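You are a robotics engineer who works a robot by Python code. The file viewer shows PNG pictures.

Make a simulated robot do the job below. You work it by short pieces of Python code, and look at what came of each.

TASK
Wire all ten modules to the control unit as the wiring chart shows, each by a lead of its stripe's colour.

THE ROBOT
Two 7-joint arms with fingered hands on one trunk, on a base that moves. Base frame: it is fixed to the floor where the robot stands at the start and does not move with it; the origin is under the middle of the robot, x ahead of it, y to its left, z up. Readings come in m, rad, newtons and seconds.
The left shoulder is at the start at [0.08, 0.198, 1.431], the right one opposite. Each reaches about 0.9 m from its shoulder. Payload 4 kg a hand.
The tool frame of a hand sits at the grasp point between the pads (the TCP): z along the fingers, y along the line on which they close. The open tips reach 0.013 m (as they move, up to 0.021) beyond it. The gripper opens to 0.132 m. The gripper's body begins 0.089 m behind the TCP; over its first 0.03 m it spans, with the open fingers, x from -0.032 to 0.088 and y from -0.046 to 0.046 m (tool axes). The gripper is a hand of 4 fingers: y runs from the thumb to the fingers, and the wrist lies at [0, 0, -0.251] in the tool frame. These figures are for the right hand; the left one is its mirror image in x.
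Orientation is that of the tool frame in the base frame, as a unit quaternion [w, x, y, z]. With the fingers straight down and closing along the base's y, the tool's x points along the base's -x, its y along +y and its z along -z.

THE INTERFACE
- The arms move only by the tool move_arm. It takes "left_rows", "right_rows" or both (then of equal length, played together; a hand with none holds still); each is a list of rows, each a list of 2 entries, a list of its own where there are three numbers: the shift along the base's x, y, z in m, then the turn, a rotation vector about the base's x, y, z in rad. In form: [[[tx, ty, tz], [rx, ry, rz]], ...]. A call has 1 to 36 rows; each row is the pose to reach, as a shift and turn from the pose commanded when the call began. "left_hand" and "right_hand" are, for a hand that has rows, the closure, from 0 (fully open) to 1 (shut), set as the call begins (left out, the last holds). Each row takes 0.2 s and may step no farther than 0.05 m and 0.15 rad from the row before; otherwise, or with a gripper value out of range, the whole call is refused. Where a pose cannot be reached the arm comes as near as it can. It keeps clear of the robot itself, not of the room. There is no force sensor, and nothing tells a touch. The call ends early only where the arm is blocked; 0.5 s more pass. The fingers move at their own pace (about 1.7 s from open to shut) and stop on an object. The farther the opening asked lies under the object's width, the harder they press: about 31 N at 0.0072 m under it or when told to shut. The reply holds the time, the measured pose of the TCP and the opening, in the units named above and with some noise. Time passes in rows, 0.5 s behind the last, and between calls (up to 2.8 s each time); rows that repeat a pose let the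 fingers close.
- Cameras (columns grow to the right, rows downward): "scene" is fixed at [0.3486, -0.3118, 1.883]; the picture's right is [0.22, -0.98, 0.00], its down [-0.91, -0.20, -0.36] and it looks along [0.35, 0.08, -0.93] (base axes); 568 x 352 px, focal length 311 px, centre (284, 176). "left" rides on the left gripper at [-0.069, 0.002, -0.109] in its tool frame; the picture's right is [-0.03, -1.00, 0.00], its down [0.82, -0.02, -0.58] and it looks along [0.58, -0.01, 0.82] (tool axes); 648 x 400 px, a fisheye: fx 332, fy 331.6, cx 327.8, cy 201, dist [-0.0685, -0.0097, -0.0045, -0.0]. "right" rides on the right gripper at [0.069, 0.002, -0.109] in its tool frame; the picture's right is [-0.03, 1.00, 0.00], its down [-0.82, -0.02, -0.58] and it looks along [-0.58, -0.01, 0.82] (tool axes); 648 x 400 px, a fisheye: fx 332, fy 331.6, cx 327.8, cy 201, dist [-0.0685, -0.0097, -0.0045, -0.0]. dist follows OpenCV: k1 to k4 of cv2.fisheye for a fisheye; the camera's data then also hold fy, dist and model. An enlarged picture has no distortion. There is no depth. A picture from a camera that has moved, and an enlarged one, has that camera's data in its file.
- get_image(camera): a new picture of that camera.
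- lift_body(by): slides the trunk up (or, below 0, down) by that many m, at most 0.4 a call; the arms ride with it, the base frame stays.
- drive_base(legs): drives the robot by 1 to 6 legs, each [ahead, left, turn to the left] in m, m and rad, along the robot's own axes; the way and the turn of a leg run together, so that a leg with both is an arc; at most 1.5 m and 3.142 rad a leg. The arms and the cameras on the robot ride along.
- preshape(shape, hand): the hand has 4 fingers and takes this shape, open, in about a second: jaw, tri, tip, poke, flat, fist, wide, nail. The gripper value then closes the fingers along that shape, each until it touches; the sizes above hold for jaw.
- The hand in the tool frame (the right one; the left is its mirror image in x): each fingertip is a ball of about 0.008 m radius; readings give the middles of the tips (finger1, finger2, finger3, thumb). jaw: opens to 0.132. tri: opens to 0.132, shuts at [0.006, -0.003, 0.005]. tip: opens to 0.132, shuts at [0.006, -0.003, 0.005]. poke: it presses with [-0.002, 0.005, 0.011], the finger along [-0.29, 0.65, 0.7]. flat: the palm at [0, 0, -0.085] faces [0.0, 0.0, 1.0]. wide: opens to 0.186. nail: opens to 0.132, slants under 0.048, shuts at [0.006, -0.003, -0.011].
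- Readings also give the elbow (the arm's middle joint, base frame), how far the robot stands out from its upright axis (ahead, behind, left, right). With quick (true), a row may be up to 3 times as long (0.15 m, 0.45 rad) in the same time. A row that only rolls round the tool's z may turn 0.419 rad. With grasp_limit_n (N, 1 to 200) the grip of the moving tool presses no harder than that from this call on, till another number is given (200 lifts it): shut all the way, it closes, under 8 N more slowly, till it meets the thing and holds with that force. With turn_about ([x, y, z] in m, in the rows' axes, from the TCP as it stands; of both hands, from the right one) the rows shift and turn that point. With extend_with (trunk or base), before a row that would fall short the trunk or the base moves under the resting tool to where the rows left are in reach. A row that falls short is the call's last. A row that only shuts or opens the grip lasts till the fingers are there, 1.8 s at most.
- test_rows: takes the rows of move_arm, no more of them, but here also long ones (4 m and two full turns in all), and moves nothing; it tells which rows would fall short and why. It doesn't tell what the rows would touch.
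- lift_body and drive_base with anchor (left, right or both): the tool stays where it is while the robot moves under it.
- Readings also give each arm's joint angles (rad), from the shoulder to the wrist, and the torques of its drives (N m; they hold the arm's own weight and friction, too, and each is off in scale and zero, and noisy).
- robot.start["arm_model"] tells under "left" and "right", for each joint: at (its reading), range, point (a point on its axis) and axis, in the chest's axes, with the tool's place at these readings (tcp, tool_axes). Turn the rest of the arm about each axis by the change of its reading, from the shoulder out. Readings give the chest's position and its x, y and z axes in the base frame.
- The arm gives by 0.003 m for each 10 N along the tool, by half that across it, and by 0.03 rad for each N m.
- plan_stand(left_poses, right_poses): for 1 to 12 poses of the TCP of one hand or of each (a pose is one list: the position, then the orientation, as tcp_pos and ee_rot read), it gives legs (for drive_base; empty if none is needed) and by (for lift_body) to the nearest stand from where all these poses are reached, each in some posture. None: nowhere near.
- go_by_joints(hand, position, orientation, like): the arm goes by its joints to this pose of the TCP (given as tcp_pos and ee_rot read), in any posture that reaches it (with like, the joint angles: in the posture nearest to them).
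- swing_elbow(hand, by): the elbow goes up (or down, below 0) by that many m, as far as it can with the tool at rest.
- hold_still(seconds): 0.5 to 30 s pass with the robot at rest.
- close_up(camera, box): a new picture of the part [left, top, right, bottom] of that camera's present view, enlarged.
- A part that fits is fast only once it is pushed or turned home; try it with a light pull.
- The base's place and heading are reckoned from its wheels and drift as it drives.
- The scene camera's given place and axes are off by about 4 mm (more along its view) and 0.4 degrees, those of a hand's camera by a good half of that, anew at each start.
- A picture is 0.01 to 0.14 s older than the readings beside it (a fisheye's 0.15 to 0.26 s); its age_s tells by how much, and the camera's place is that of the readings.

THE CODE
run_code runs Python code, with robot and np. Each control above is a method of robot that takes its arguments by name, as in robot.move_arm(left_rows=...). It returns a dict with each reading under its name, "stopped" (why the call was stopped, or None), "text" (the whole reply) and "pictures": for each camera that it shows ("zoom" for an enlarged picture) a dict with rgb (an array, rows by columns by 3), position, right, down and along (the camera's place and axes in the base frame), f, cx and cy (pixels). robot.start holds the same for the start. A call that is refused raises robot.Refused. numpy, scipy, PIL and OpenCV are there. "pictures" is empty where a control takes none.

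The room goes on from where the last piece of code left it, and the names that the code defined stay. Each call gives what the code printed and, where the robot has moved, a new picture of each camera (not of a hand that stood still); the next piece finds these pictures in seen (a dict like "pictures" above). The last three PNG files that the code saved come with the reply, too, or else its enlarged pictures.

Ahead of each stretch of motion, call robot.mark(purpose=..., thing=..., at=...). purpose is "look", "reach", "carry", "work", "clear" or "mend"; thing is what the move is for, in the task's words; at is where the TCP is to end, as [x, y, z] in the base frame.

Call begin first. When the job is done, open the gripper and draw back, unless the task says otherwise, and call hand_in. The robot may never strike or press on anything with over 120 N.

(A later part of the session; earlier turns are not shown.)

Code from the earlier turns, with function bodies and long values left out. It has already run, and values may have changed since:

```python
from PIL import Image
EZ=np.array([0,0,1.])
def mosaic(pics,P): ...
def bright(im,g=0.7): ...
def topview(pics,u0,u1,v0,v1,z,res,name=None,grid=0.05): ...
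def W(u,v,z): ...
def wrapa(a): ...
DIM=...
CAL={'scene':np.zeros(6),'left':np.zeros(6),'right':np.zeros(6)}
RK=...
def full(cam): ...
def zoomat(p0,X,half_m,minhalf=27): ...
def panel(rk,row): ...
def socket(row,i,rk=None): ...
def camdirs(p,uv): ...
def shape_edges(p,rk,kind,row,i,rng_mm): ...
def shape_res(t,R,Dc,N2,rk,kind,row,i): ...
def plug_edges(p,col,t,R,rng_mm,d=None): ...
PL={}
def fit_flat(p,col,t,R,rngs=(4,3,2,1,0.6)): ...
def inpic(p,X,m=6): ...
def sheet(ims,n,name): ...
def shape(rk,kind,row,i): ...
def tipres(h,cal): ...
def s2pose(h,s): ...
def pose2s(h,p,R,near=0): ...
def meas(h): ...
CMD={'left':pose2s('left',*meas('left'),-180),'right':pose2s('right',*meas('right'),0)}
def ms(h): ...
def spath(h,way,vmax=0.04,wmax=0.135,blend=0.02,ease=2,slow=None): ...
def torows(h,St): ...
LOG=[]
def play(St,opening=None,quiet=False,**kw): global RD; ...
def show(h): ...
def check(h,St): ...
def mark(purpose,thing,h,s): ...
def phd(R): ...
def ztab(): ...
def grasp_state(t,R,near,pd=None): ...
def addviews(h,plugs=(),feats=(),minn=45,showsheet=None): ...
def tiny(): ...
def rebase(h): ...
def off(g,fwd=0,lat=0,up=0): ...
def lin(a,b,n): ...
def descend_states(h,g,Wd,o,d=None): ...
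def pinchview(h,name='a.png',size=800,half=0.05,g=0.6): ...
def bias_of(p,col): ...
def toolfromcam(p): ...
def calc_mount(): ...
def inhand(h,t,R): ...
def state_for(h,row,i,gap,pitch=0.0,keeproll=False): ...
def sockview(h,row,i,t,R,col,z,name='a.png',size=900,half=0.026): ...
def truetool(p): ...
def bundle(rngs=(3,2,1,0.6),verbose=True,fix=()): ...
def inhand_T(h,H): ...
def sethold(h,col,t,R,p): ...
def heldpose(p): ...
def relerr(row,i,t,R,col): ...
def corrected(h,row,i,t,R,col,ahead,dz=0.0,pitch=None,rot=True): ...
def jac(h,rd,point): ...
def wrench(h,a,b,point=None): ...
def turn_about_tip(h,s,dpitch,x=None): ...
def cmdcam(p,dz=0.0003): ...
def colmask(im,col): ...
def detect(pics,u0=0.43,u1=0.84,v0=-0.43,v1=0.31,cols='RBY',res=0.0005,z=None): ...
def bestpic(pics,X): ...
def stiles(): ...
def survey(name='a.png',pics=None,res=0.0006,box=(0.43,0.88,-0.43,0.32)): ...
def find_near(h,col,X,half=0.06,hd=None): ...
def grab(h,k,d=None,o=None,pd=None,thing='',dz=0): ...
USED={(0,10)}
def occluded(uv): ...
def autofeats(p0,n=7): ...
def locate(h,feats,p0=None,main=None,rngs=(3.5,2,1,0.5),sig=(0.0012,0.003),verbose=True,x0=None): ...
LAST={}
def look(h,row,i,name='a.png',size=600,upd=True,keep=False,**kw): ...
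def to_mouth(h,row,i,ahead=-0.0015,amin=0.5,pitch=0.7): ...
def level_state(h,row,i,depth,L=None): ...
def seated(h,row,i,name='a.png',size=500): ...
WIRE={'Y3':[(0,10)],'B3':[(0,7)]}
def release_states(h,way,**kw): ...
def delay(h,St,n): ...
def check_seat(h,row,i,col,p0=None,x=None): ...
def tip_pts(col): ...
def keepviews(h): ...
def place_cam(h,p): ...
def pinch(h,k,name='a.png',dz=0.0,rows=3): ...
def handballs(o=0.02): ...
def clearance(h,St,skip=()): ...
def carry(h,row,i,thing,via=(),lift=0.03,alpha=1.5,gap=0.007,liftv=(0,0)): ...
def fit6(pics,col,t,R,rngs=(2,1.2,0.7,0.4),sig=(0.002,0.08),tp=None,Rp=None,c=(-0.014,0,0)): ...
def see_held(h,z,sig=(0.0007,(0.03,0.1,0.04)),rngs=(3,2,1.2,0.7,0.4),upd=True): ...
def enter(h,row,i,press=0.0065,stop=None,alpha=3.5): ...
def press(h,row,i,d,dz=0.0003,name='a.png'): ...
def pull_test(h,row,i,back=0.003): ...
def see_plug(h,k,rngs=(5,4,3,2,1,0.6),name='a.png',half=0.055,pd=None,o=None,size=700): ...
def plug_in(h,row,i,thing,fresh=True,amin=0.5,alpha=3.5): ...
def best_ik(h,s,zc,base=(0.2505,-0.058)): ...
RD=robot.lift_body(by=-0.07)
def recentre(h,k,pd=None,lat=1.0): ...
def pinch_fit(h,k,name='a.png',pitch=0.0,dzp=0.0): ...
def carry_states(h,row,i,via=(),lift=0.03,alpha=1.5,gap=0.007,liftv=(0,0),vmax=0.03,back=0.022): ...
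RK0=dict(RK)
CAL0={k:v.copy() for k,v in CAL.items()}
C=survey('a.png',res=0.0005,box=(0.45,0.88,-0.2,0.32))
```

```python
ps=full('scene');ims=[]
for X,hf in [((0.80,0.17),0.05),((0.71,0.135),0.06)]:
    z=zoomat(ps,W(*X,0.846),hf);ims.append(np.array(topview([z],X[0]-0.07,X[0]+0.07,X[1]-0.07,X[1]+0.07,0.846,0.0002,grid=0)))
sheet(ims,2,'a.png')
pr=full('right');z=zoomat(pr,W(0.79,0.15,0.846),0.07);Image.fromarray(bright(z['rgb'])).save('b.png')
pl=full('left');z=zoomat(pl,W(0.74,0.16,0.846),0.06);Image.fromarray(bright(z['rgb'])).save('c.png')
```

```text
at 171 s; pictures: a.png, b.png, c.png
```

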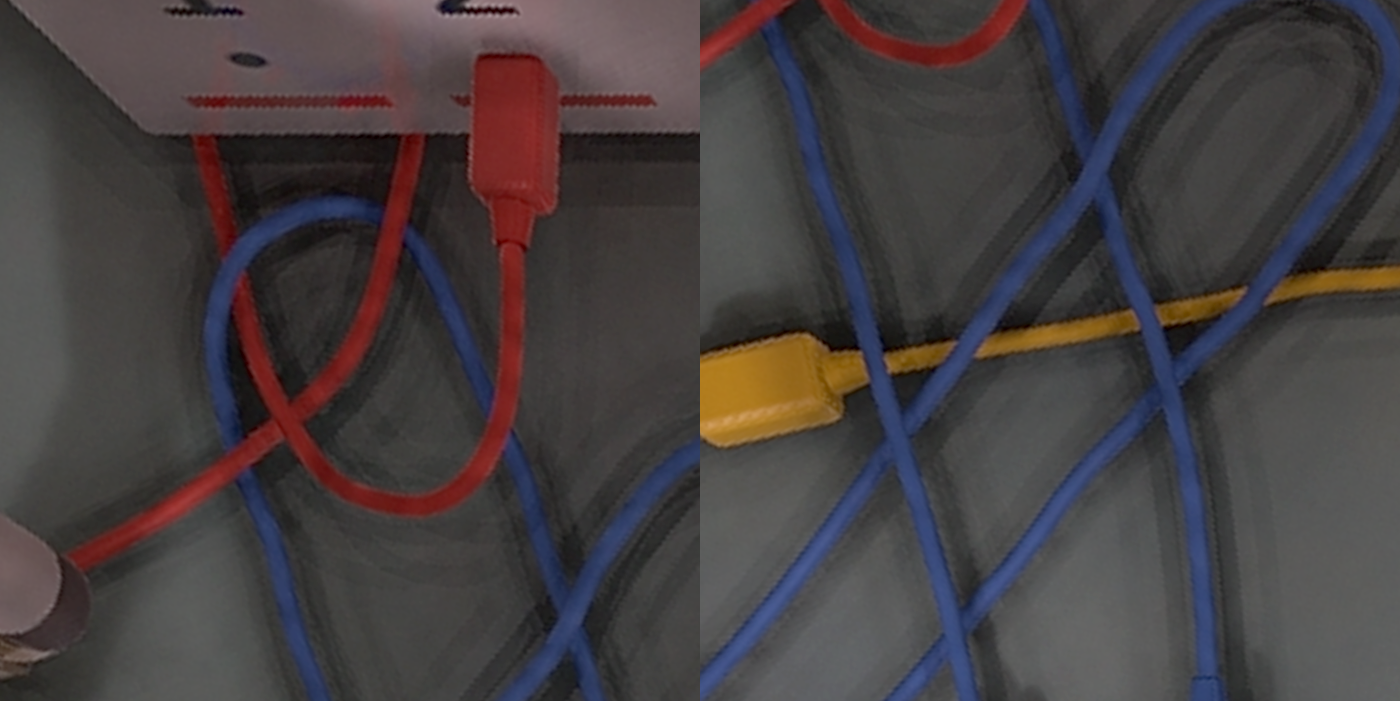

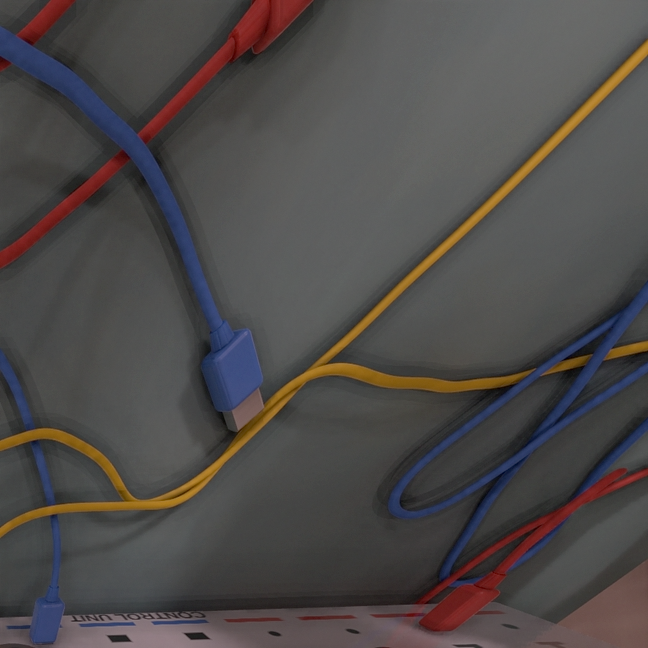

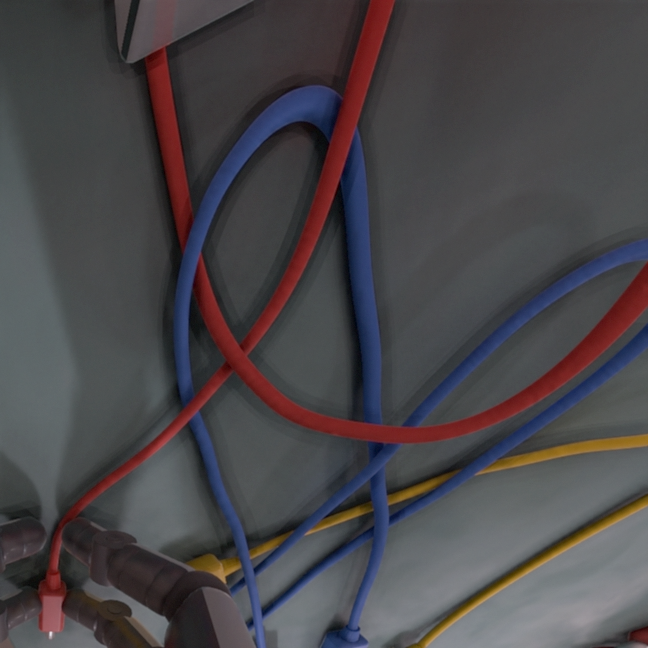

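```python
for k,j in dict(R1a=1,R4a=2,R4b=3,R2a=4,R2b=5,B3b=7,B2b=8,B1a=9,B2a=10,B1b=11,Y1b=13,Y2a=14).items(): PL[k]=(C[j]['t'],C[j]['R'])
g=grasp_state(*PL['B2a'],-180);g[4]=0;c=CMD['left'];pre=off(g,0,0,0.04)
SL=np.r_[[c,c],spath('left',[c+[0,0,0.03,0,0,0],(c+pre)/2+[0,0,0.035,0,0,0],pre],vmax=0.03,blend=0.01)]
SR=release_states('right',[np.array([0.72,-0.31,1.05,20,2.5,0])],vmax=0.03)
print(len(SL),check('left',SL)[:22],clearance('left',SL),len(SR),check('right',SR)[:22],clearance('right',SR[4:]))
mark('reach','blue lead','left',g)
play({'left':SL,'right':SR},{'left':0.0235,'right':0.0235})
t,R,n,z=see_plug('left','B2a',name='a.png')
```

```text
10 every row is in reach
 (0.0175, 'rack', 0, 34) 10 right hand would fall  (0.0326, (1, 8), 0, 0)
left t=174.3 [0.6204 0.1467 0.8902] [-166.3   -0.1    0.1] err mm [-0.1  0.2  0.1] deg [-0.1 -0.1  0.1] w=23.2 q [ 0.04 -0.65  1.07  1.45  2.24  2.38 -2.26]
right t=174.3 [ 0.726  -0.3     1.0477] [18.3  3.2  0.2] err mm [ 6.  10.  -2.3] deg [-1.7  0.7  0.2] w=22.8 q [ 0.16 -0.52  1.64  0.98  1.89  2.85 -0.18]
B2a left [0.5991 0.1398] hd -166.1 moved [-2.  -1.9] n 86 res 0.06 | free dz -0.5 ypr [0.1 2.4 0.8] 90
at 174 s; pictures: scene, right, left, a.png
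```

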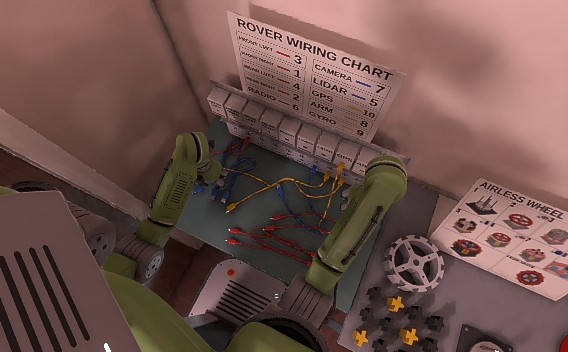

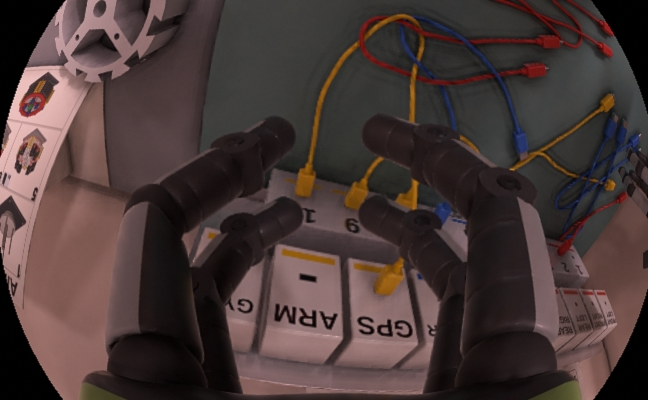

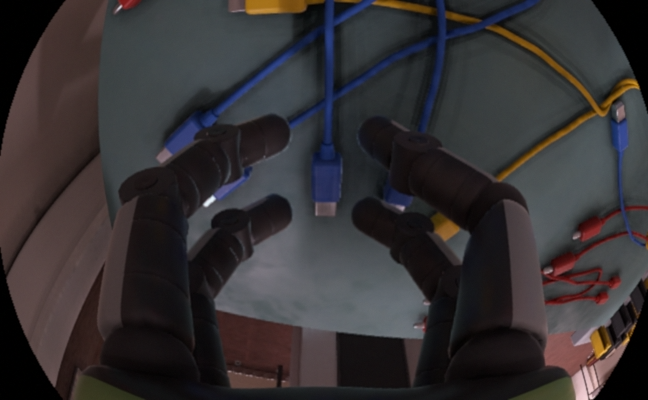

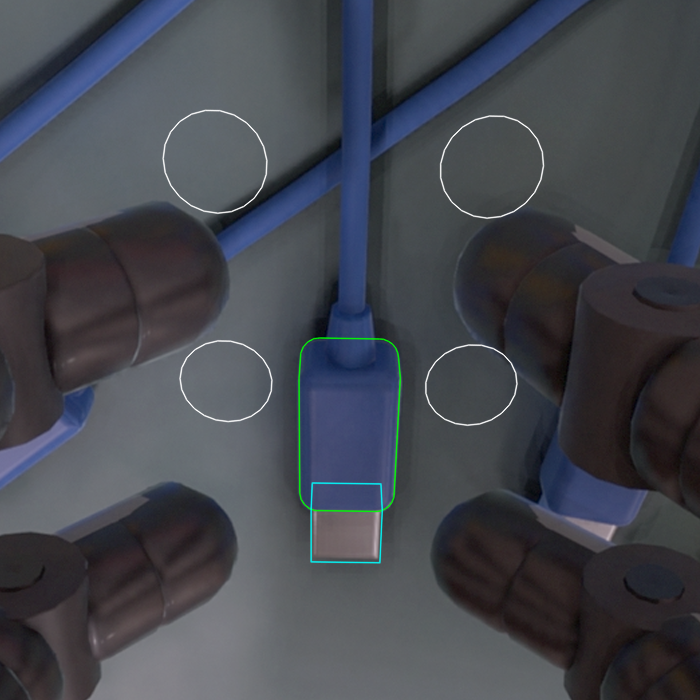

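```python
print(RD['text'][:700])
def grab2(h,k,alpha=2.5,dz=0.0,d=None,o=None,pd=None,thing=''):
    col=k[0];t,R=PL[k];g=grasp_state(t,R,CMD[h][3],pd);g[2]+=dz;g[4]=alpha;Wd=DIM[col]['W'];o=o or Wd+0.0075
    mark('reach',thing,h,g)
    if not play({h:descend_states(h,g,Wd,o,d)},quiet=True): return None
    t,R,n,z=see_plug(h,k,name=None,half=0.04,pd=pd)
    e=(W(*grasp_state(t,R,CMD[h][3],pd)[:3])-W(*CMD[h][:3]))@R*1000;print('off mm',e.round(1),'hd',round(wrapa(np.radians(phd(R)-CMD[h][3]))*57.3,1));return e
e=grab2('left','B2a',alpha=-2,dz=0.0005,thing='blue lead')
if abs(e[1])<1.5 and abs(e[0])<2.5:
    b=LOG[-1];pinch('left','B2a','a.png');print(wrench('left',b,LOG[-1])[0].round(1))
```

```text
time: 174.3
left_tcp_pos: [0.6554, 0.0082, 0.8954]
left_ee_rot: [0.001, -0.01, 1.0, -0.001]
left_width: 0.0232
left_shape: tip
left_fingertips: [[-0.0173, 0.0203, 0.0051], [0.018, 0.0197, 0.0062], [0.0179, -0.0201, 0.0051], [-0.0184, -0.0198, 0.0056]]
left_joint angles: [0.035, -0.654, 1.07, 1.454, 2.244, 2.381, -2.26]
left_joint torques: [0.32, 4.01, 11.11, 4.27, -0.19, 0.12, 0.05]
left_elbow: [0.3558, 0.0657, 1.0899]
right_tcp_pos: [0.6249, -0.453, 1.0519]
right_ee_rot: [0.028, -0.05, 0.998, 0.003]
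right_width: 0.0228
right_shape: jaw
right_fingertips: [[0.0175, 0.0197, 0.0052], [-0.0177, 0.0198, 0.0058], [-0.0185, -0.0201, 0.0046], [0.0182, -0.0196, 0.0054]]
right_joint angles: [0.157, -0
B2a left [0.6022 0.1418] hd -166.1 moved [3.1 2. ] n 67 res 0.12 | free dz -2.2 ypr [-0.5  3.9 -0.1] 88
off mm [-3.5 -1.2 -0.5] hd -0.0
at 176 s; pictures: scene, left, 805_zoom.png
```

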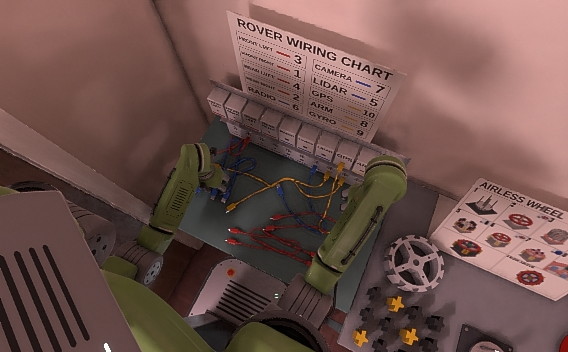

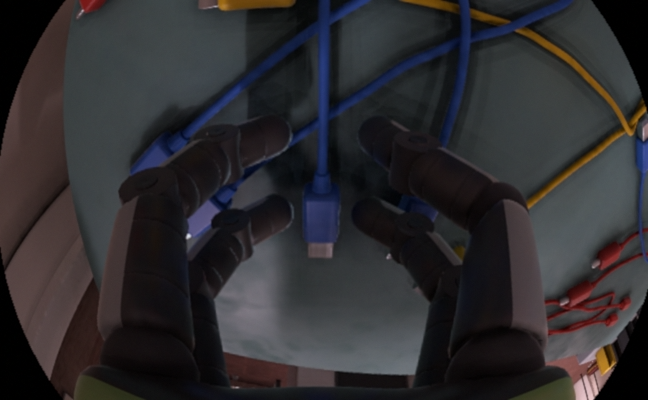

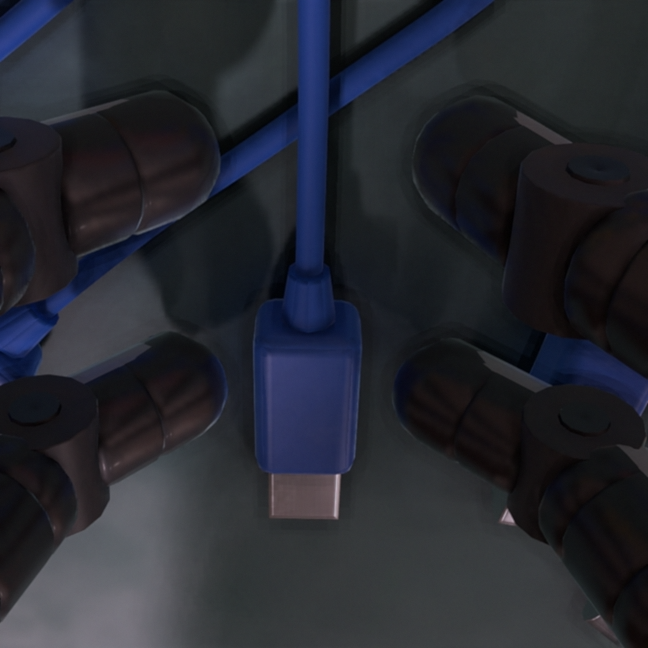

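```python
show('left');show('right');print(RD['text'][-900:]);print(LOG[-2]['text'][-900:])
p0=full('left');print(np.round((pose2s('left',*toolfromcam(p0),-166)-CMD['left'])*[1000,1000,1000,1,1,1],1));print(wrench('left',LOG[-2],LOG[-1])[0].round(1));tiny()
```

```text
left t=175.6 [0.6192 0.1444 0.8498] [-166.3   -2.1   -0.1] err mm [ 0.7 -0.2 -0.8] deg [-0.2 -0.1 -0.1] w=23.2 q [ 0.02 -0.62  0.91  1.5   2.37  2.18 -2.12]
right t=175.6 [ 0.7257 -0.2999  1.0482] [18.1  3.3  0.1] err mm [ 5.7 10.1 -1.8] deg [-1.9  0.8  0.1] w=22.8 q [ 0.16 -0.52  1.64  0.99  1.89  2.85 -0.18]
021, -0.625, 0.913, 1.501, 2.367, 2.182, -2.117]
left_joint torques: [-0.1, 3.66, 10.32, 4.81, -0.1, -0.1, 0.14]
left_elbow: [0.3443, 0.0688, 1.0751]
right_tcp_pos: [0.6246, -0.4527, 1.0523]
right_ee_rot: [0.029, -0.048, 0.998, 0.002]
right_width: 0.0228
right_shape: jaw
right_fingertips: [[0.0175, 0.0197, 0.0052], [-0.0177, 0.0198, 0.0058], [-0.0185, -0.0201, 0.0046], [0.0182, -0.0196, 0.0054]]
right_joint angles: [0.157, -0.522, 1.644, 0.986, 1.89, 2.848, -0.175]
right_joint torques: [0.92, 8.07, 12.44, 6.77, 0.06, 0.06, 0.0]
right_elbow: [0.3497, -0.3492, 1.1768]
left joints allow a turn about the tool's z of: [0.873, -5.236]
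trunk travel left (down, up): [-0.77, 0.07]
robot x, y, heading: [0.2318, -0.111, -0.221]
stands out: [0.498, 0.275, 0.275, 0.317]
chest position: [0.2378, -0.1103, 1.3645]
chest axes: [[0.9753, -0.2207, -0.0012], [0.2207, 0.9753, 0.0001], [0.0012, -0.0004, 1.0]]
05, 0.998, 0.003]
right_width: 0.0228
right_shape: jaw
right_fingertips: [[0.0175, 0.0197, 0.0052], [-0.0177, 0.0198, 0.0058], [-0.0185, -0.0201, 0.0046], [0.0182, -0.0196, 0.0054]]
right_joint angles: [0.157, -0.52, 1.642, 0.984, 1.89, 2.848, -0.176]
right_joint torques: [0.66, 8.19, 12.82, 6.6, -0.01, 0.07, 0.06]
right_elbow: [0.3497, -0.3492, 1.1768]
right hand out of reach, approached as far as the arm can: row 10 (row 10: joint 3, 6 at its end (1 is at the shoulder); short by 0.01 m and 0.035 rad)
left joints allow a turn about the tool's z of: [0.873, -5.585]
right joints allow a turn about the tool's z of: [3.142, -2.793]
trunk travel left (down, up): [-0.77, 0.07]
robot x, y, heading: [0.2318, -0.111, -0.221]
stands out: [0.498, 0.275, 0.275, 0.317]
chest position: [0.2382, -0.1104, 1.3645]
chest axes: [[0.9753, -0.2207, -0.0015], [0.2207, 0.9753, 0.0001], [0.0015, -0.0004, 1.0]]
[-1.6  0.2  0.5 -0.2 -0.2 -0. ]
[ 1.4 -0.3 -1.5]
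at 176 s; pictures: none, as the robot has not moved
```

```python
CMD['right']=ms('right')+[0,0,0,0,0,0]
recentre('left','B2a')
b=LOG[-1];pinch('left','B2a','a.png');print(wrench('left',b,LOG[-1])[0].round(1))
```

```text
left t=178.5 [0.6201 0.1465 0.8503] [-166.4   -2.2   -0.1] err mm [-1.5 -0.1 -0.2] deg [-0.3 -0.2 -0.1] w=8.8 q [ 0.02 -0.61  0.91  1.49  2.37  2.18 -2.12]
[[-0.0175, 0.0119, 0.0053], [0.0176, 0.0142, 0.0067], [0.0189, -0.0141, 0.0051], [-0.0192, -0.0118, 0.0052]]
flat [23.38 -0.81 -3.06 -0.46  2.17 -0.01] 65
held [23.54 -0.84 -3.45 -0.42  0.81 -0.27] n 59 res 1.04
[ 0.8 -0.6 -0.1]
at 178 s; pictures: scene, left, a.png
```

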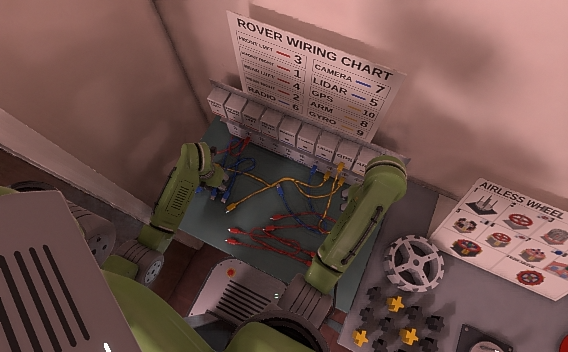

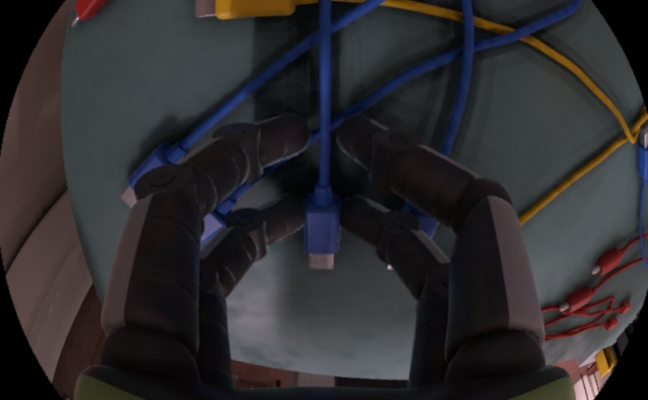

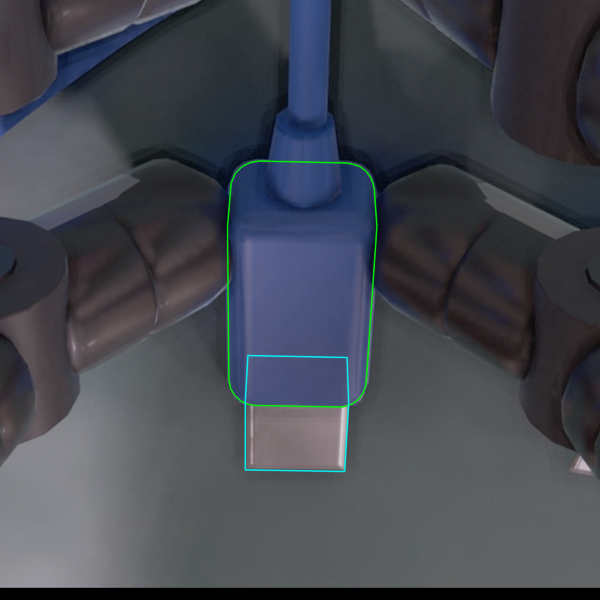

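```python
def go(St,purpose,thing,opening=None,skip=0,minc=0.002):
    for h,S in St.items():
        tx=check(h,S);cl=clearance(h,S[skip:]) if len(S)>skip else (1,)
        if 'every row' not in tx or cl[0]<minc: print('NOT RUN',h,tx,cl);return False
    h=list(St)[0];mark(purpose,thing,h,St[h][-1]);return play(St,opening)
SL=carry_states('left',0,5,via=[[0.665,0.08,0.94,-120,0,0],[0.735,0.0,0.93,-50,1,0]],lift=0.035)
if go({'left':SL},'carry','blue lead to port 5'): look('left',0,5,'a.png')
```

```text
end [ 0.7982 -0.033   0.888   0.6278  1.5017  0.2584] rows 26 clearance (0.0261, 'rack', 25, 32) every row is in reach

left t=184.9 [ 0.7973 -0.0332  0.8885] [0.4 1.3 0.5] err mm [-1.  -0.2  0.5] deg [-0.2 -0.2  0.2] w=8.7 q [-0.38  0.39  0.08  1.45  2.18  2.44  1.02]
locate [ 0.3 -1.  -0.6] +- [0.47 0.38 0.47] [-0.3  0.4 -0.7] h0.5:28/0.3 s0.1:17/0.1 h0.1:24/0.1
held [23.77 -1.39 -2.4  -2.28  3.16 -0.72] n 61 res 0.95
tip: ahead -8.72 left -0.98 up 1.70 | front face: ahead -21.67 left -0.53 up 0.69 | yaw -2.0 pitch 4.4 roll -0.1
hand-CMD [-1.4  0.1 -0.3 -0.1 -0.2  0.3]
at 186 s; pictures: scene, left, a.png
```

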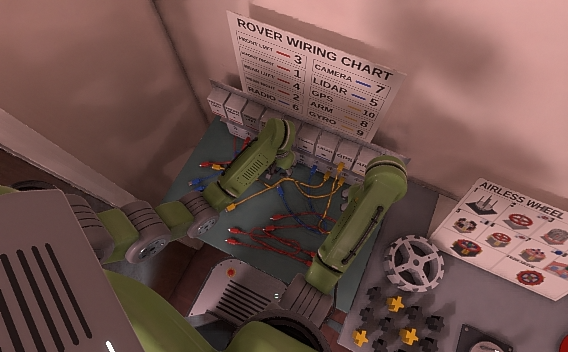

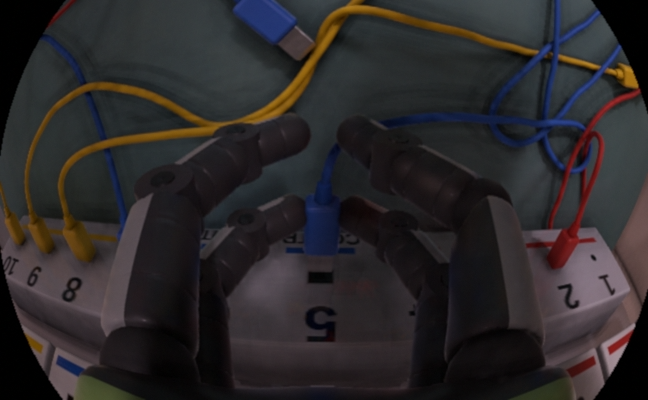

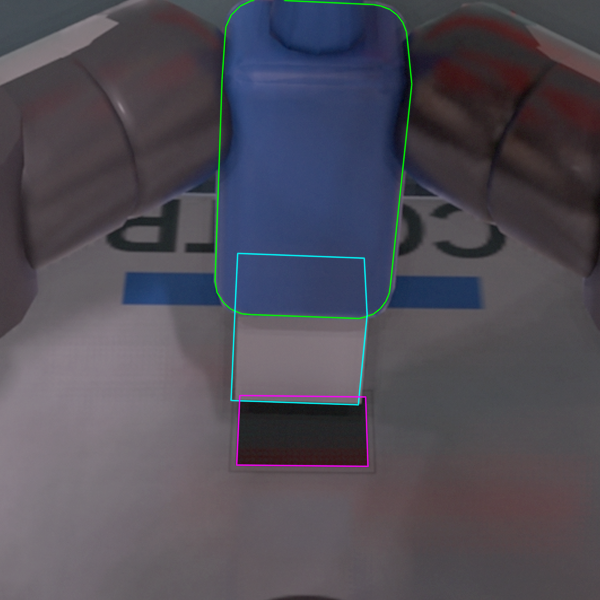

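```python
if plug_in('left',0,5,'blue lead, plug into port 5',fresh=False,amin=-1.0,alpha=1.5): WIRE['B2']=[(0,5)]
print(WIRE)
```

```text
left t=187.0 [ 0.8052 -0.0345  0.8881] [ 2.5 -1.1  0.5] err mm [-0.2 -1.2  0.4] deg [-0.1 -0.1  0. ] w=8.7 q [-0.37  0.45  0.06  1.38  2.19  2.46  1.03]
locate [ 0.8 -0.3  0. ] +- [0.35 0.19 0.29] [-0.8 -0.1  1.5] h0.5:15/0.1 s0.8:17/0.2 s0.1:17/0.1 h0.1:24/0.2
held [23.82 -1.39 -2.27 -2.21  3.37 -1.02] n 56 res 0.93
tip: ahead -0.55 left 0.37 up 0.46 | front face: ahead -13.54 left 0.36 up -0.05 | yaw 0.0 pitch 2.2 roll -0.5
hand-CMD [-0.5  0.4  0.2 -0.2 -0.1  0.1]
left t=189.7 [ 0.821  -0.0333  0.887 ] [2.5 0.4 0.4] err mm [-4.9  0.2 -1.8] deg [-0.1 -1.1 -0.1] w=8.4 q [-0.36  0.49  0.04  1.34  2.24  2.37  1.09]
force [ 8.4 -0.3  1.5]
locate [-0.5  0.3  0. ] +- [0.77 0.98 0.77] [0.2 0.2 0.8] s0.1:17/0.2 h0.1:24/0.2
held [22.66 -1.16 -4.05 -1.42 -0.52 -1.02] n 54 res 1.17
tip: ahead 14.56 left -0.01 up -2.02 | front face: ahead 1.56 left -0.23 up -1.98 | yaw 0.9 pitch -0.2 roll -0.5
hand-CMD [-4.7 -0.  -1.8 -0.1 -1.1  0.1]
gap mm 0.33
locate [0.2 0.  0.3] +- [0.77 0.98 0.77] [ 0.3 -0.3 -0.1] s0.1:17/0.1 h0.1:24/0.1
held [23.01 -1.66 -3.82 -2.39 -1.56 -0.89] n 54 res 1.12
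tip: ahead 12.83 left -1.54 up -1.43 | front face: ahead -0.17 left -1.49 up -1.30 | yaw -0.2 pitch -0.6 roll -0.0
hand-CMD [-0.1 -0.8 -1.6 -0.3 -0.5  0.3]
gap mm 1.41
pull force [-3.3  1.2  4.2] hand moved mm -2.1
CAME LOOSE
{'Y3': [(0, 10), (1, 8)], 'B3': [(0, 7)], 'R1': [(0, 2)], 'Y1': [(0, 8)], 'Y2': [(0, 9)]}
at 191 s; pictures: scene, left, a.png
```

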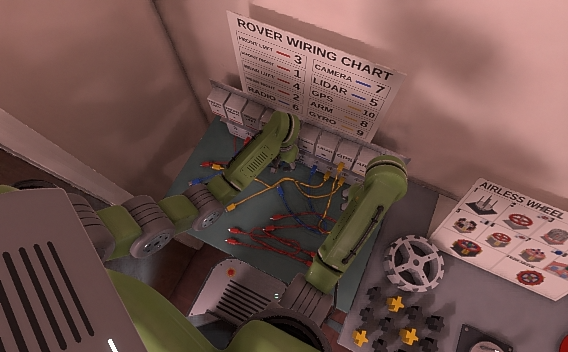

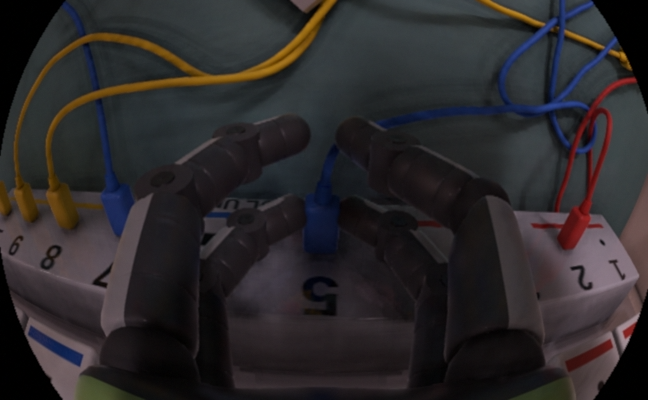

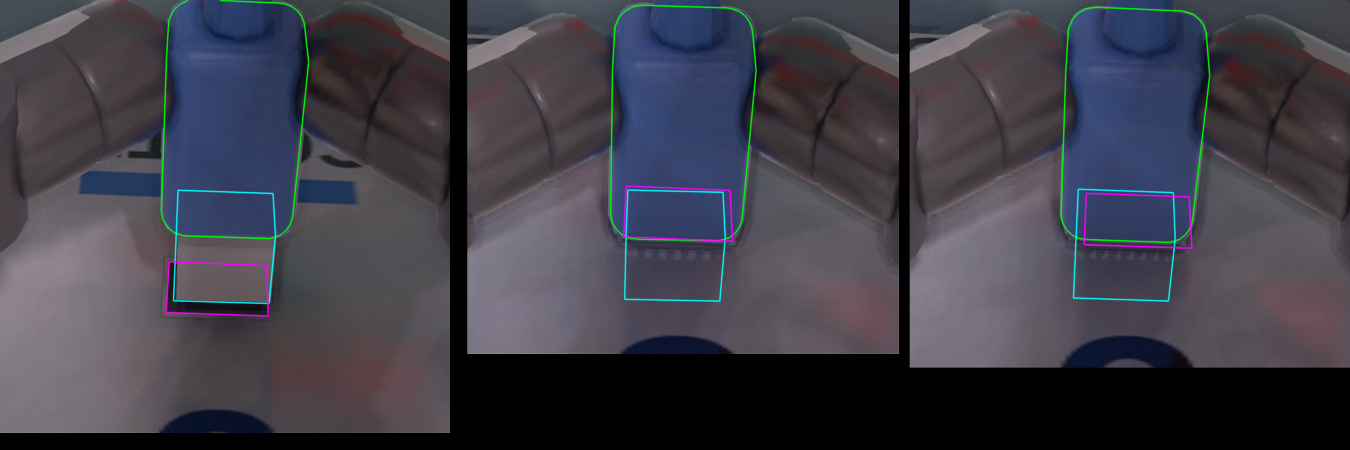

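```python
def facegap(h,row,i):
    p0=full(h);t,R=heldpose(p0);z=zoomat(p0,[socket(row,i)+0.006*EZ],0.016);return z
def panelview(z,row,i,res=0.00006,w=0.016,lo=-0.008,hi=0.028):
    o,n,l=panel(RK,row);c=socket(row,i);zs=np.arange(hi,lo,-res);vs=np.arange(w,-w,-res)
    return bright(mosaic([z],c+zs[:,None,None]*EZ+vs[None,:,None]*l))
z1=facegap('left',0,5)
base=LAST['left']['base'];c0=CMD['left'].copy()
mark('work','blue lead, press home in port 5','left',c0+[0.009,0,0,0,0,0])
s=c0+[0.0105,0,-0.0005,0,0.5,0];play({'left':lin(c0,s,4)});print(wrench('left',base,LOG[-1])[0].round(1))
z2=facegap('left',0,5);g=seated('left',0,5,name=None)
sheet([panelview(z1,0,5),panelview(z2,0,5)],2,'a.png')
```

```text
left t=192.1 [ 0.8226 -0.0335  0.887 ] [2.5 1.  0.4] err mm [-7.1  0.  -1.4] deg [-0.2 -1.  -0. ] w=7.5 q [-0.36  0.5   0.03  1.33  2.26  2.35  1.1 ]
[13.9 -0.4  1.9]
locate [0.1 0.1 0.3] +- [0.77 0.98 0.76] [ 0.4 -0.4 -0.2] s0.1:17/0.2 h0.1:24/0.2
held [22.3  -1.4  -3.83 -2.22 -0.24 -1.23] n 52 res 0.81
tip: ahead 14.56 left -0.72 up -2.07 | front face: ahead 1.56 left -0.73 up -2.23 | yaw 0.0 pitch 0.7 roll -0.6
hand-CMD [-8.2 -0.3 -2.  -0.2 -1.   0.1]
gap mm 0.56
at 192 s; pictures: scene, a.png
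```

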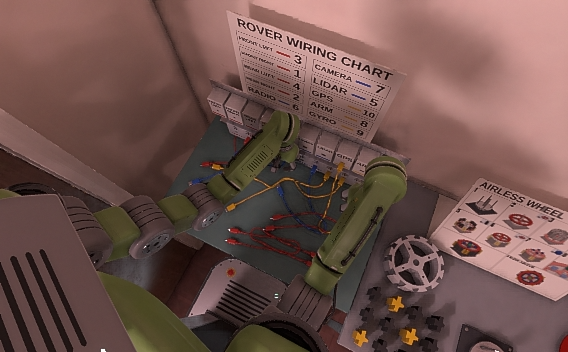

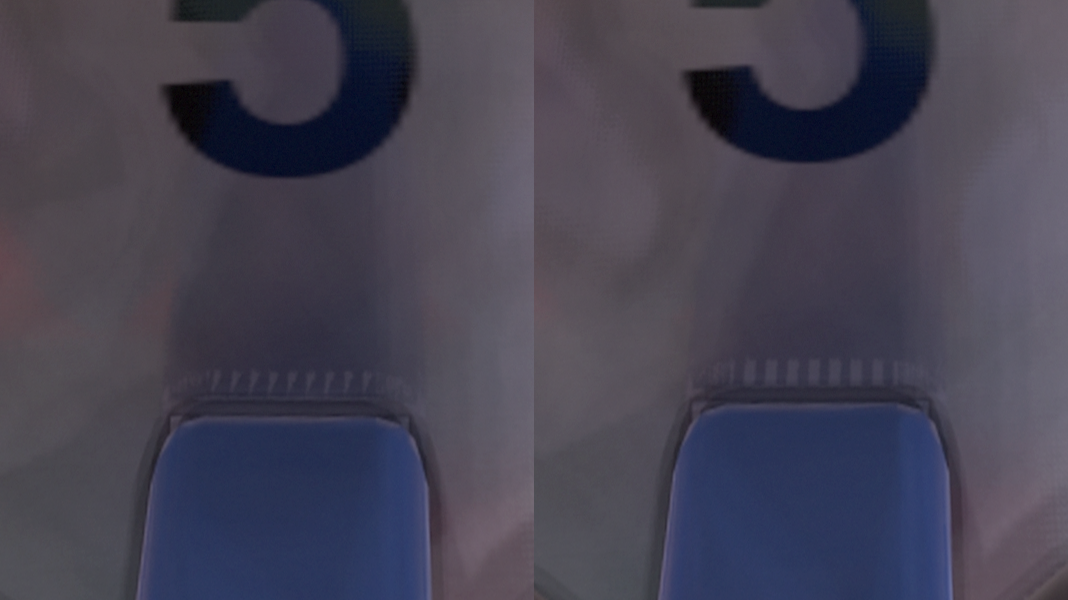

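```python
c=CMD['left'];play({'left':lin(c,c0+[0.0005,0,-0.001,0,0,0],3)});print(wrench('left',base,LOG[-1])[0].round(1))
z3=facegap('left',0,5)
sheet([panelview(z2,0,5),panelview(z3,0,5)],2,'a.png')
C=survey('b.png',res=0.0007,box=(0.45,0.88,-0.43,0.32))
```

```text
left t=192.9 [ 0.8211 -0.0337  0.8891] [2.4 1.2 0.5] err mm [ 1.5 -0.1  1.2] deg [-0.3 -0.3 -0. ] w=10.0 q [-0.37  0.47  0.05  1.36  2.24  2.37  1.09]
[-2.1  0.7  3.4]
0 R [0.6858 0.2373] 127 n 48 area 537
1 R [ 0.6209 -0.0799] 124 n 66 area 432
2 R [ 0.5777 -0.0756] 122 n 52 area 428
3 R [ 0.5701 -0.264 ] -84 n 28 area 238
4 R [ 0.5375 -0.2611] -98 n 31 area 251
5 R [0.5221 0.0299] 107 n 55 area 434
6 R [0.488  0.0215] 104 n 51 area 427
7 B [ 0.85   -0.1342] 1 n 45 area 214
8 B [ 0.7275 -0.0514] 47 n 81 area 495
9 B [0.6101 0.2327] 139 n 72 area 555
10 Y [ 0.851  -0.1872] -2 n 32 area 233
11 Y [ 0.8477 -0.2423] -8 n 22 area 218
12 Y [0.6975 0.2003] 102 n 57 area 595
13 Y [0.5806 0.0727] 148 n 62 area 497
at 193 s; pictures: scene, a.png, b.png
```

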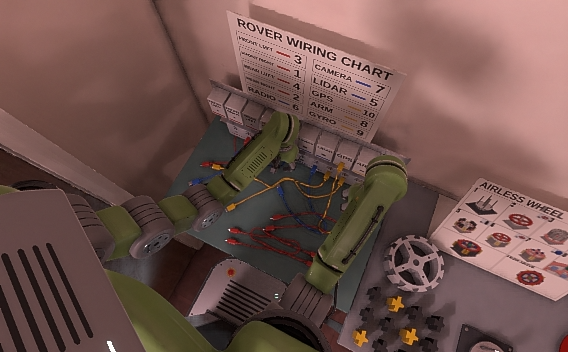

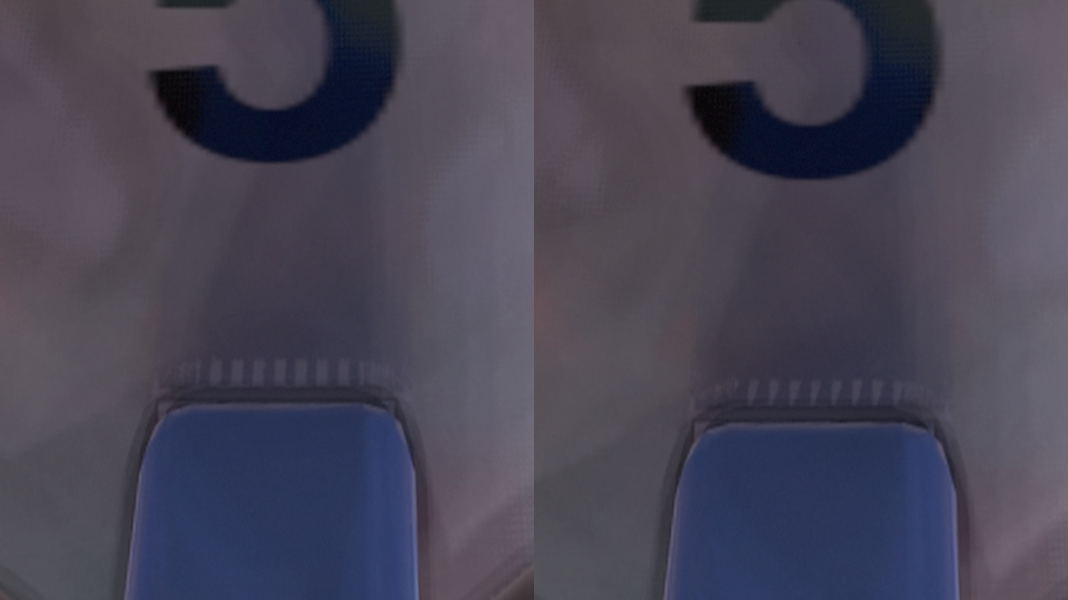

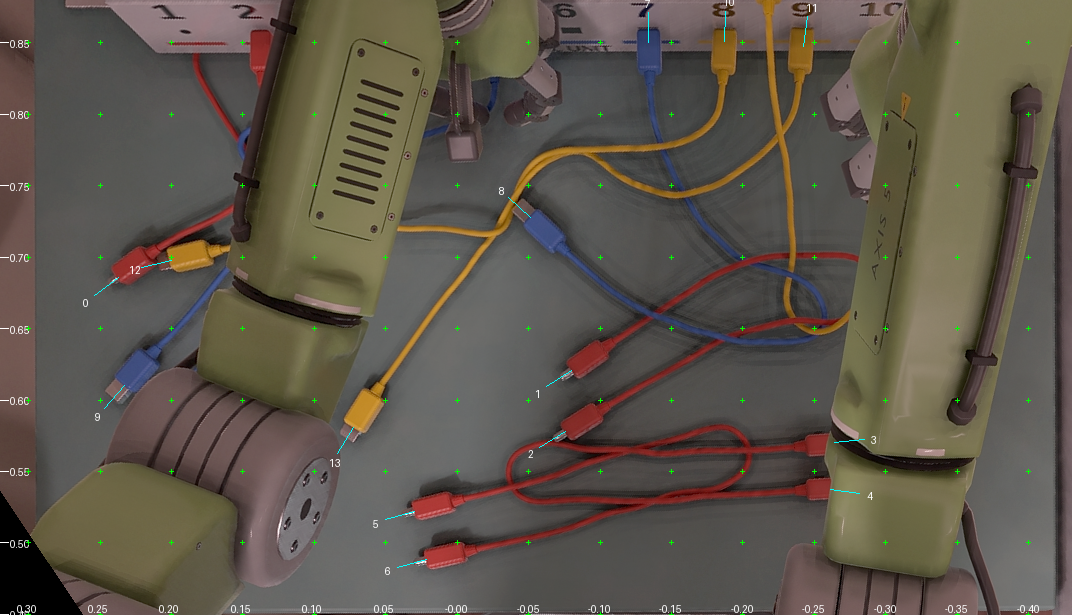

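```python
USED.add((0,5));WIRE['B2']=[(0,5)]
for k,j in dict(R1a=0,B3b=8,B1a=9,Y1b=12,Y2a=13).items(): PL[k]=(C[j]['t'],C[j]['R'])
g=grasp_state(*PL['B1a'],100);pre=off(g,0,0,0.04)
SL=release_states('left',[np.array([0.70,0.10,0.945,70,2.5,0]),off(g,0,0,0.06),pre],vmax=0.035)
print(g,len(SL),check('left',np.r_[SL,[g]])[:200])
if go({'left':SL},'reach','blue lead',{'left':0.0235},skip=4):
    see_plug('left','B1b',name=None);see_plug('left','B1a',name='a.png')
    print((PL['B1b'][0]-PL['B1a'][0])@PL['B1a'][1])
```

```text
[  0.6252   0.2195   0.8501 138.8392   2.5      0.    ] 23 every row is in reach
left fingertips at the last pose, as now bent (base frame): [[0.689, 0.056, 0.849], [0.668, 0.085, 0.85], [0.647, 0.07, 0.85], [0.669, 0.042, 0.849]]
left t=198.6 [0.624  0.2208 0.8898] [138.6   2.6   0.2] err mm [-1.2  1.2 -0.2] deg [-0.2  0.1  0.2] w=23.1 q [ 0.19 -0.31  0.55  1.76  1.93  2.73  2.61]
B1b left [0.5894 0.2077] hd 144.3 moved [ 1.2 -0.4] n 29 res 0.12 | free dz -0.2 ypr [1.9 0.7 5.3] 32
B1a left [0.6111 0.2329] hd 138.7 moved [1.  0.2] n 90 res 0.08 | free dz -1.4 ypr [-0.2 -3.1 -1.7] 90
[-0.0003  0.0333  0.    ]
at 199 s; pictures: scene, left, a.png
```

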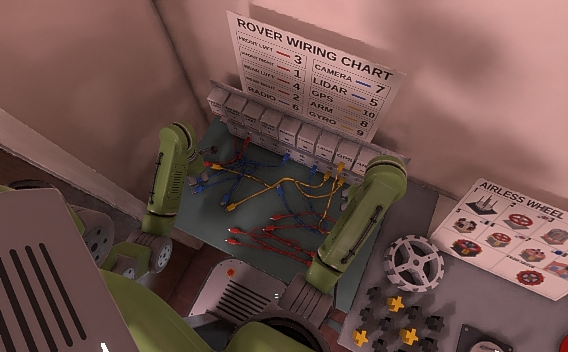

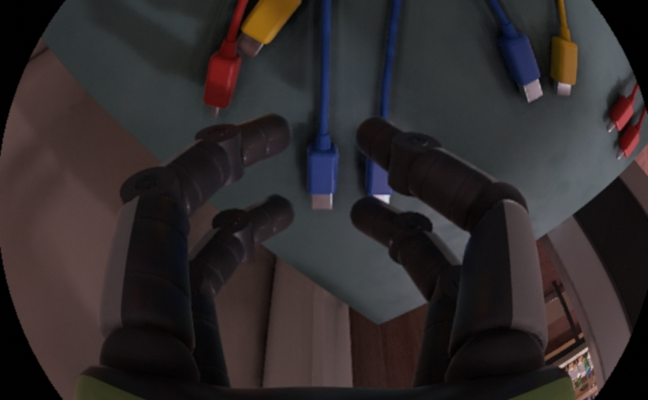

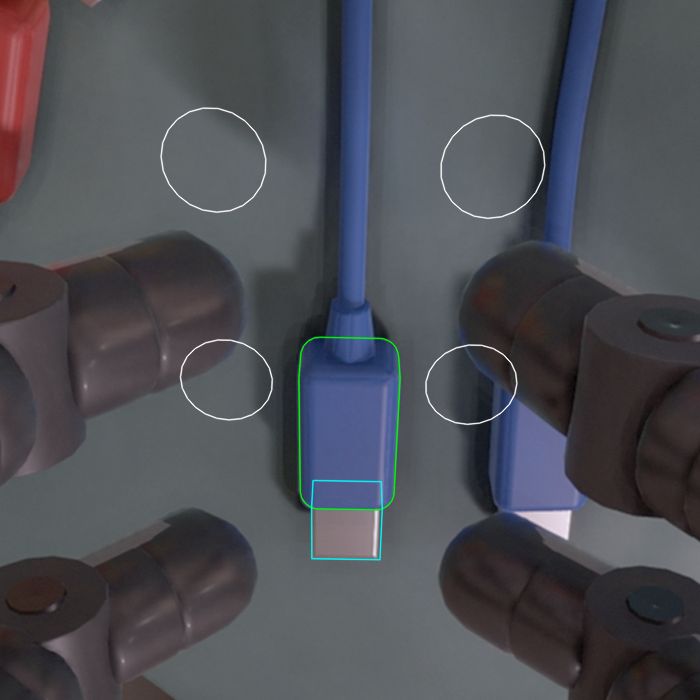

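```python
e=grab2('left','B1a',d=0.0315,thing='blue lead')
t,R,n,z=see_plug('left','B1a',name='b.png',half=0.045,size=500)
e=(W(*grasp_state(t,R,CMD['left'][3])[:3])-W(*CMD['left'][:3]))@R*1000;print(e.round(1))
```

```text
B1a left [0.6147 0.2331] hd 138.8 moved [3.6 0.2] n 56 res 0.15 | free dz -3.8 ypr [-0.4 -2.1  0.2] 90
off mm [-2.5 -0.6  0. ] hd 0.1
B1a left [0.6146 0.233 ] hd 139.1 moved [-0.1 -0.1] n 56 res 0.14 | free dz -3.4 ypr [-0.8 -1.8 -0.6] 90
[-2.5 -0.6  0. ]
at 201 s; pictures: scene, left, b.png
```

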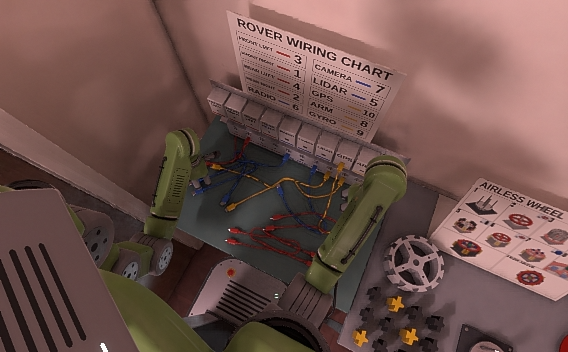

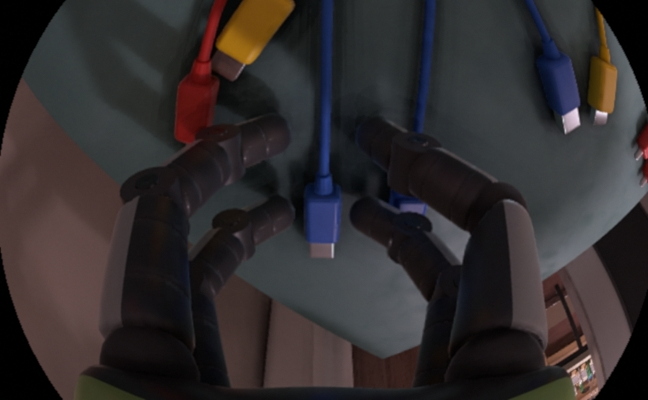

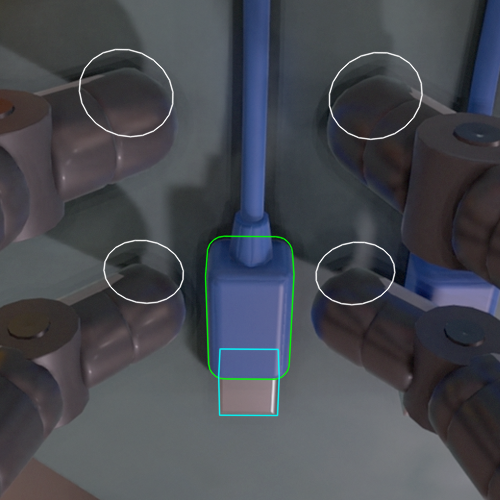

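```python
show('left');print(wrench('left',LOG[-2],LOG[-1])[0].round(1));print(RD['left_fingertips'])
t,R,n,z=see_plug('left','B1a',name='b.png',half=0.045,size=500)
r=robot.get_image(camera='left');print(r['text'][:600]);print({k:v for k,v in r['pictures']['left'].items() if k not in('rgb',)})
print(np.round((pose2s('left',*toolfromcam(full('left')),139)-CMD['left'])*[1000,1000,1000,1,1,1],1))
```

```text
left t=200.8 [0.6277 0.2225 0.8513] [138.6   2.6   0.2] err mm [0.2 1.4 1.3] deg [-0.1  0.1  0.2] w=22.9 q [ 0.2  -0.22  0.34  1.78  2.12  2.5   2.8 ]
[ 1.  -0.5 -3.2]
[[-0.0184, 0.0196, 0.005], [0.0177, 0.0199, 0.0048], [0.0176, -0.0199, 0.0048], [-0.0182, -0.0197, 0.005]]
B1a left [0.6147 0.2331] hd 138.8 moved [0.1 0.1] n 56 res 0.18 | free dz -3.4 ypr [-0.5 -1.7 -0.3] 90
taken
{'position': array([0.7164, 0.0069, 0.9618]), 'right': array([-0.7948, -0.6068,  0.0025]), 'down': array([-0.478 ,  0.6287,  0.6135]), 'along': array([-0.3738,  0.4864, -0.7898]), 'f': 332.0, 'cx': 327.8, 'cy': 201.0, 'fy': 331.6, 'dist': array([-0.0685, -0.0097, -0.0045, -0.    ]), 'model': 'fisheye', 'age_s': 0.255}
[-0.3  0.9  1.4 -0.2 -0.   0.3]
at 201 s; pictures: b.png
```

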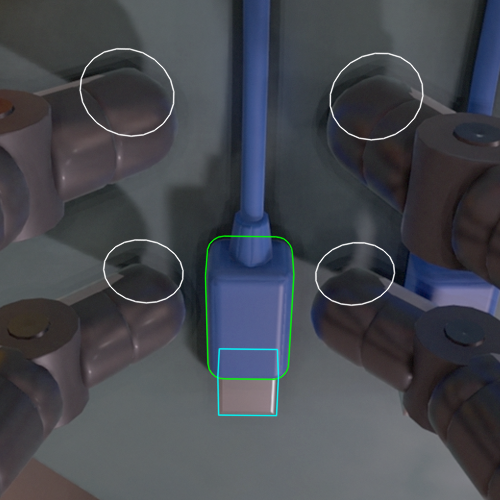

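```python
b=LOG[-2];pinch('left','B1a','a.png',dz=-0.0004);print(wrench('left',b,LOG[-1])[0].round(1))
```

```text
left t=202.3 [0.6271 0.2213 0.8499] [138.6   2.6   0.2] err mm [-0.3  0.1  0.3] deg [-0.1  0.1  0.2] w=9.4 q [ 0.2  -0.22  0.34  1.78  2.13  2.5   2.8 ]
[[-0.0182, 0.0041, 0.0012], [0.0176, 0.0131, 0.0051], [0.0174, -0.0129, 0.0048], [-0.0179, -0.006, 0.0017]]
flat [20.71 -0.9  -4.04 -0.42 -2.58 -0.26] 65
held [20.54 -0.9  -3.78 -0.41 -2.23 -0.27] n 62 res 0.54
[-0.1 -0.  -0.2]
at 202 s; pictures: scene, left, a.png
```

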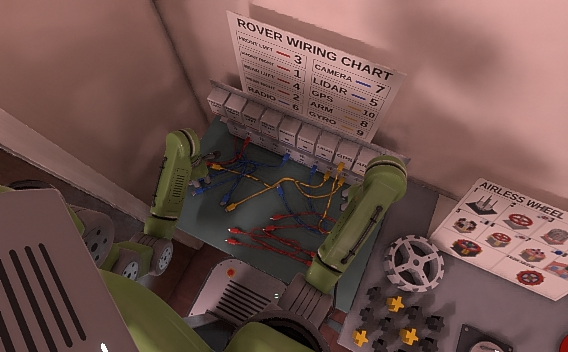

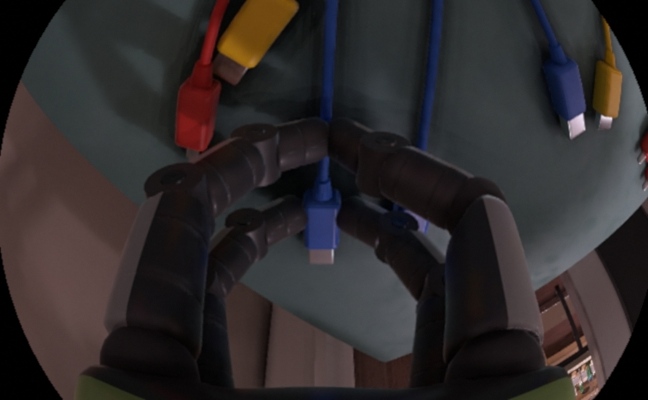

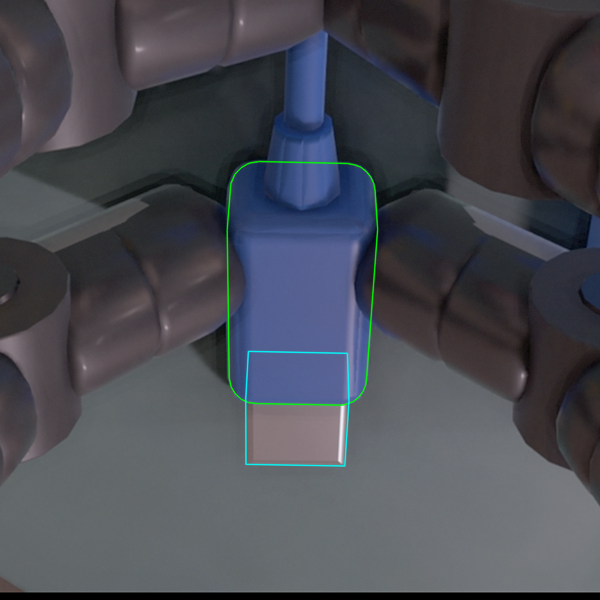

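```python
C=survey('a.png',res=0.0005,box=(0.52,0.88,-0.2,0.32))
```

```text
0 R [0.8469 0.1366] 4 n 19 area 256
1 R [0.6917 0.2313] 120 n 18 area 270
2 R [ 0.6208 -0.08  ] 124 n 64 area 430
3 R [ 0.5775 -0.0757] 123 n 51 area 427
4 R [ 0.5699 -0.2632] -84 n 29 area 220
5 R [ 0.5376 -0.26  ] -98 n 37 area 238
6 R [0.5222 0.0299] 106 n 56 area 432
7 R [0.488  0.0215] 104 n 53 area 427
8 B [ 0.8513 -0.0244] -1 n 35 area 235
9 B [ 0.8499 -0.1342] 1 n 44 area 214
10 B [ 0.7273 -0.0514] 47 n 78 area 491
11 B [0.596  0.0981] 175 n 50 area 518
12 B [0.5845 0.2039] 139 n 86 area 563
13 Y [ 0.8473 -0.1879] -4 n 29 area 230
14 Y [ 0.8477 -0.2422] -8 n 23 area 216
15 Y [0.6965 0.2003] 106 n 48 area 595
16 Y [0.5811 0.0731] 148 n 56 area 490
at 202 s; pictures: a.png
```

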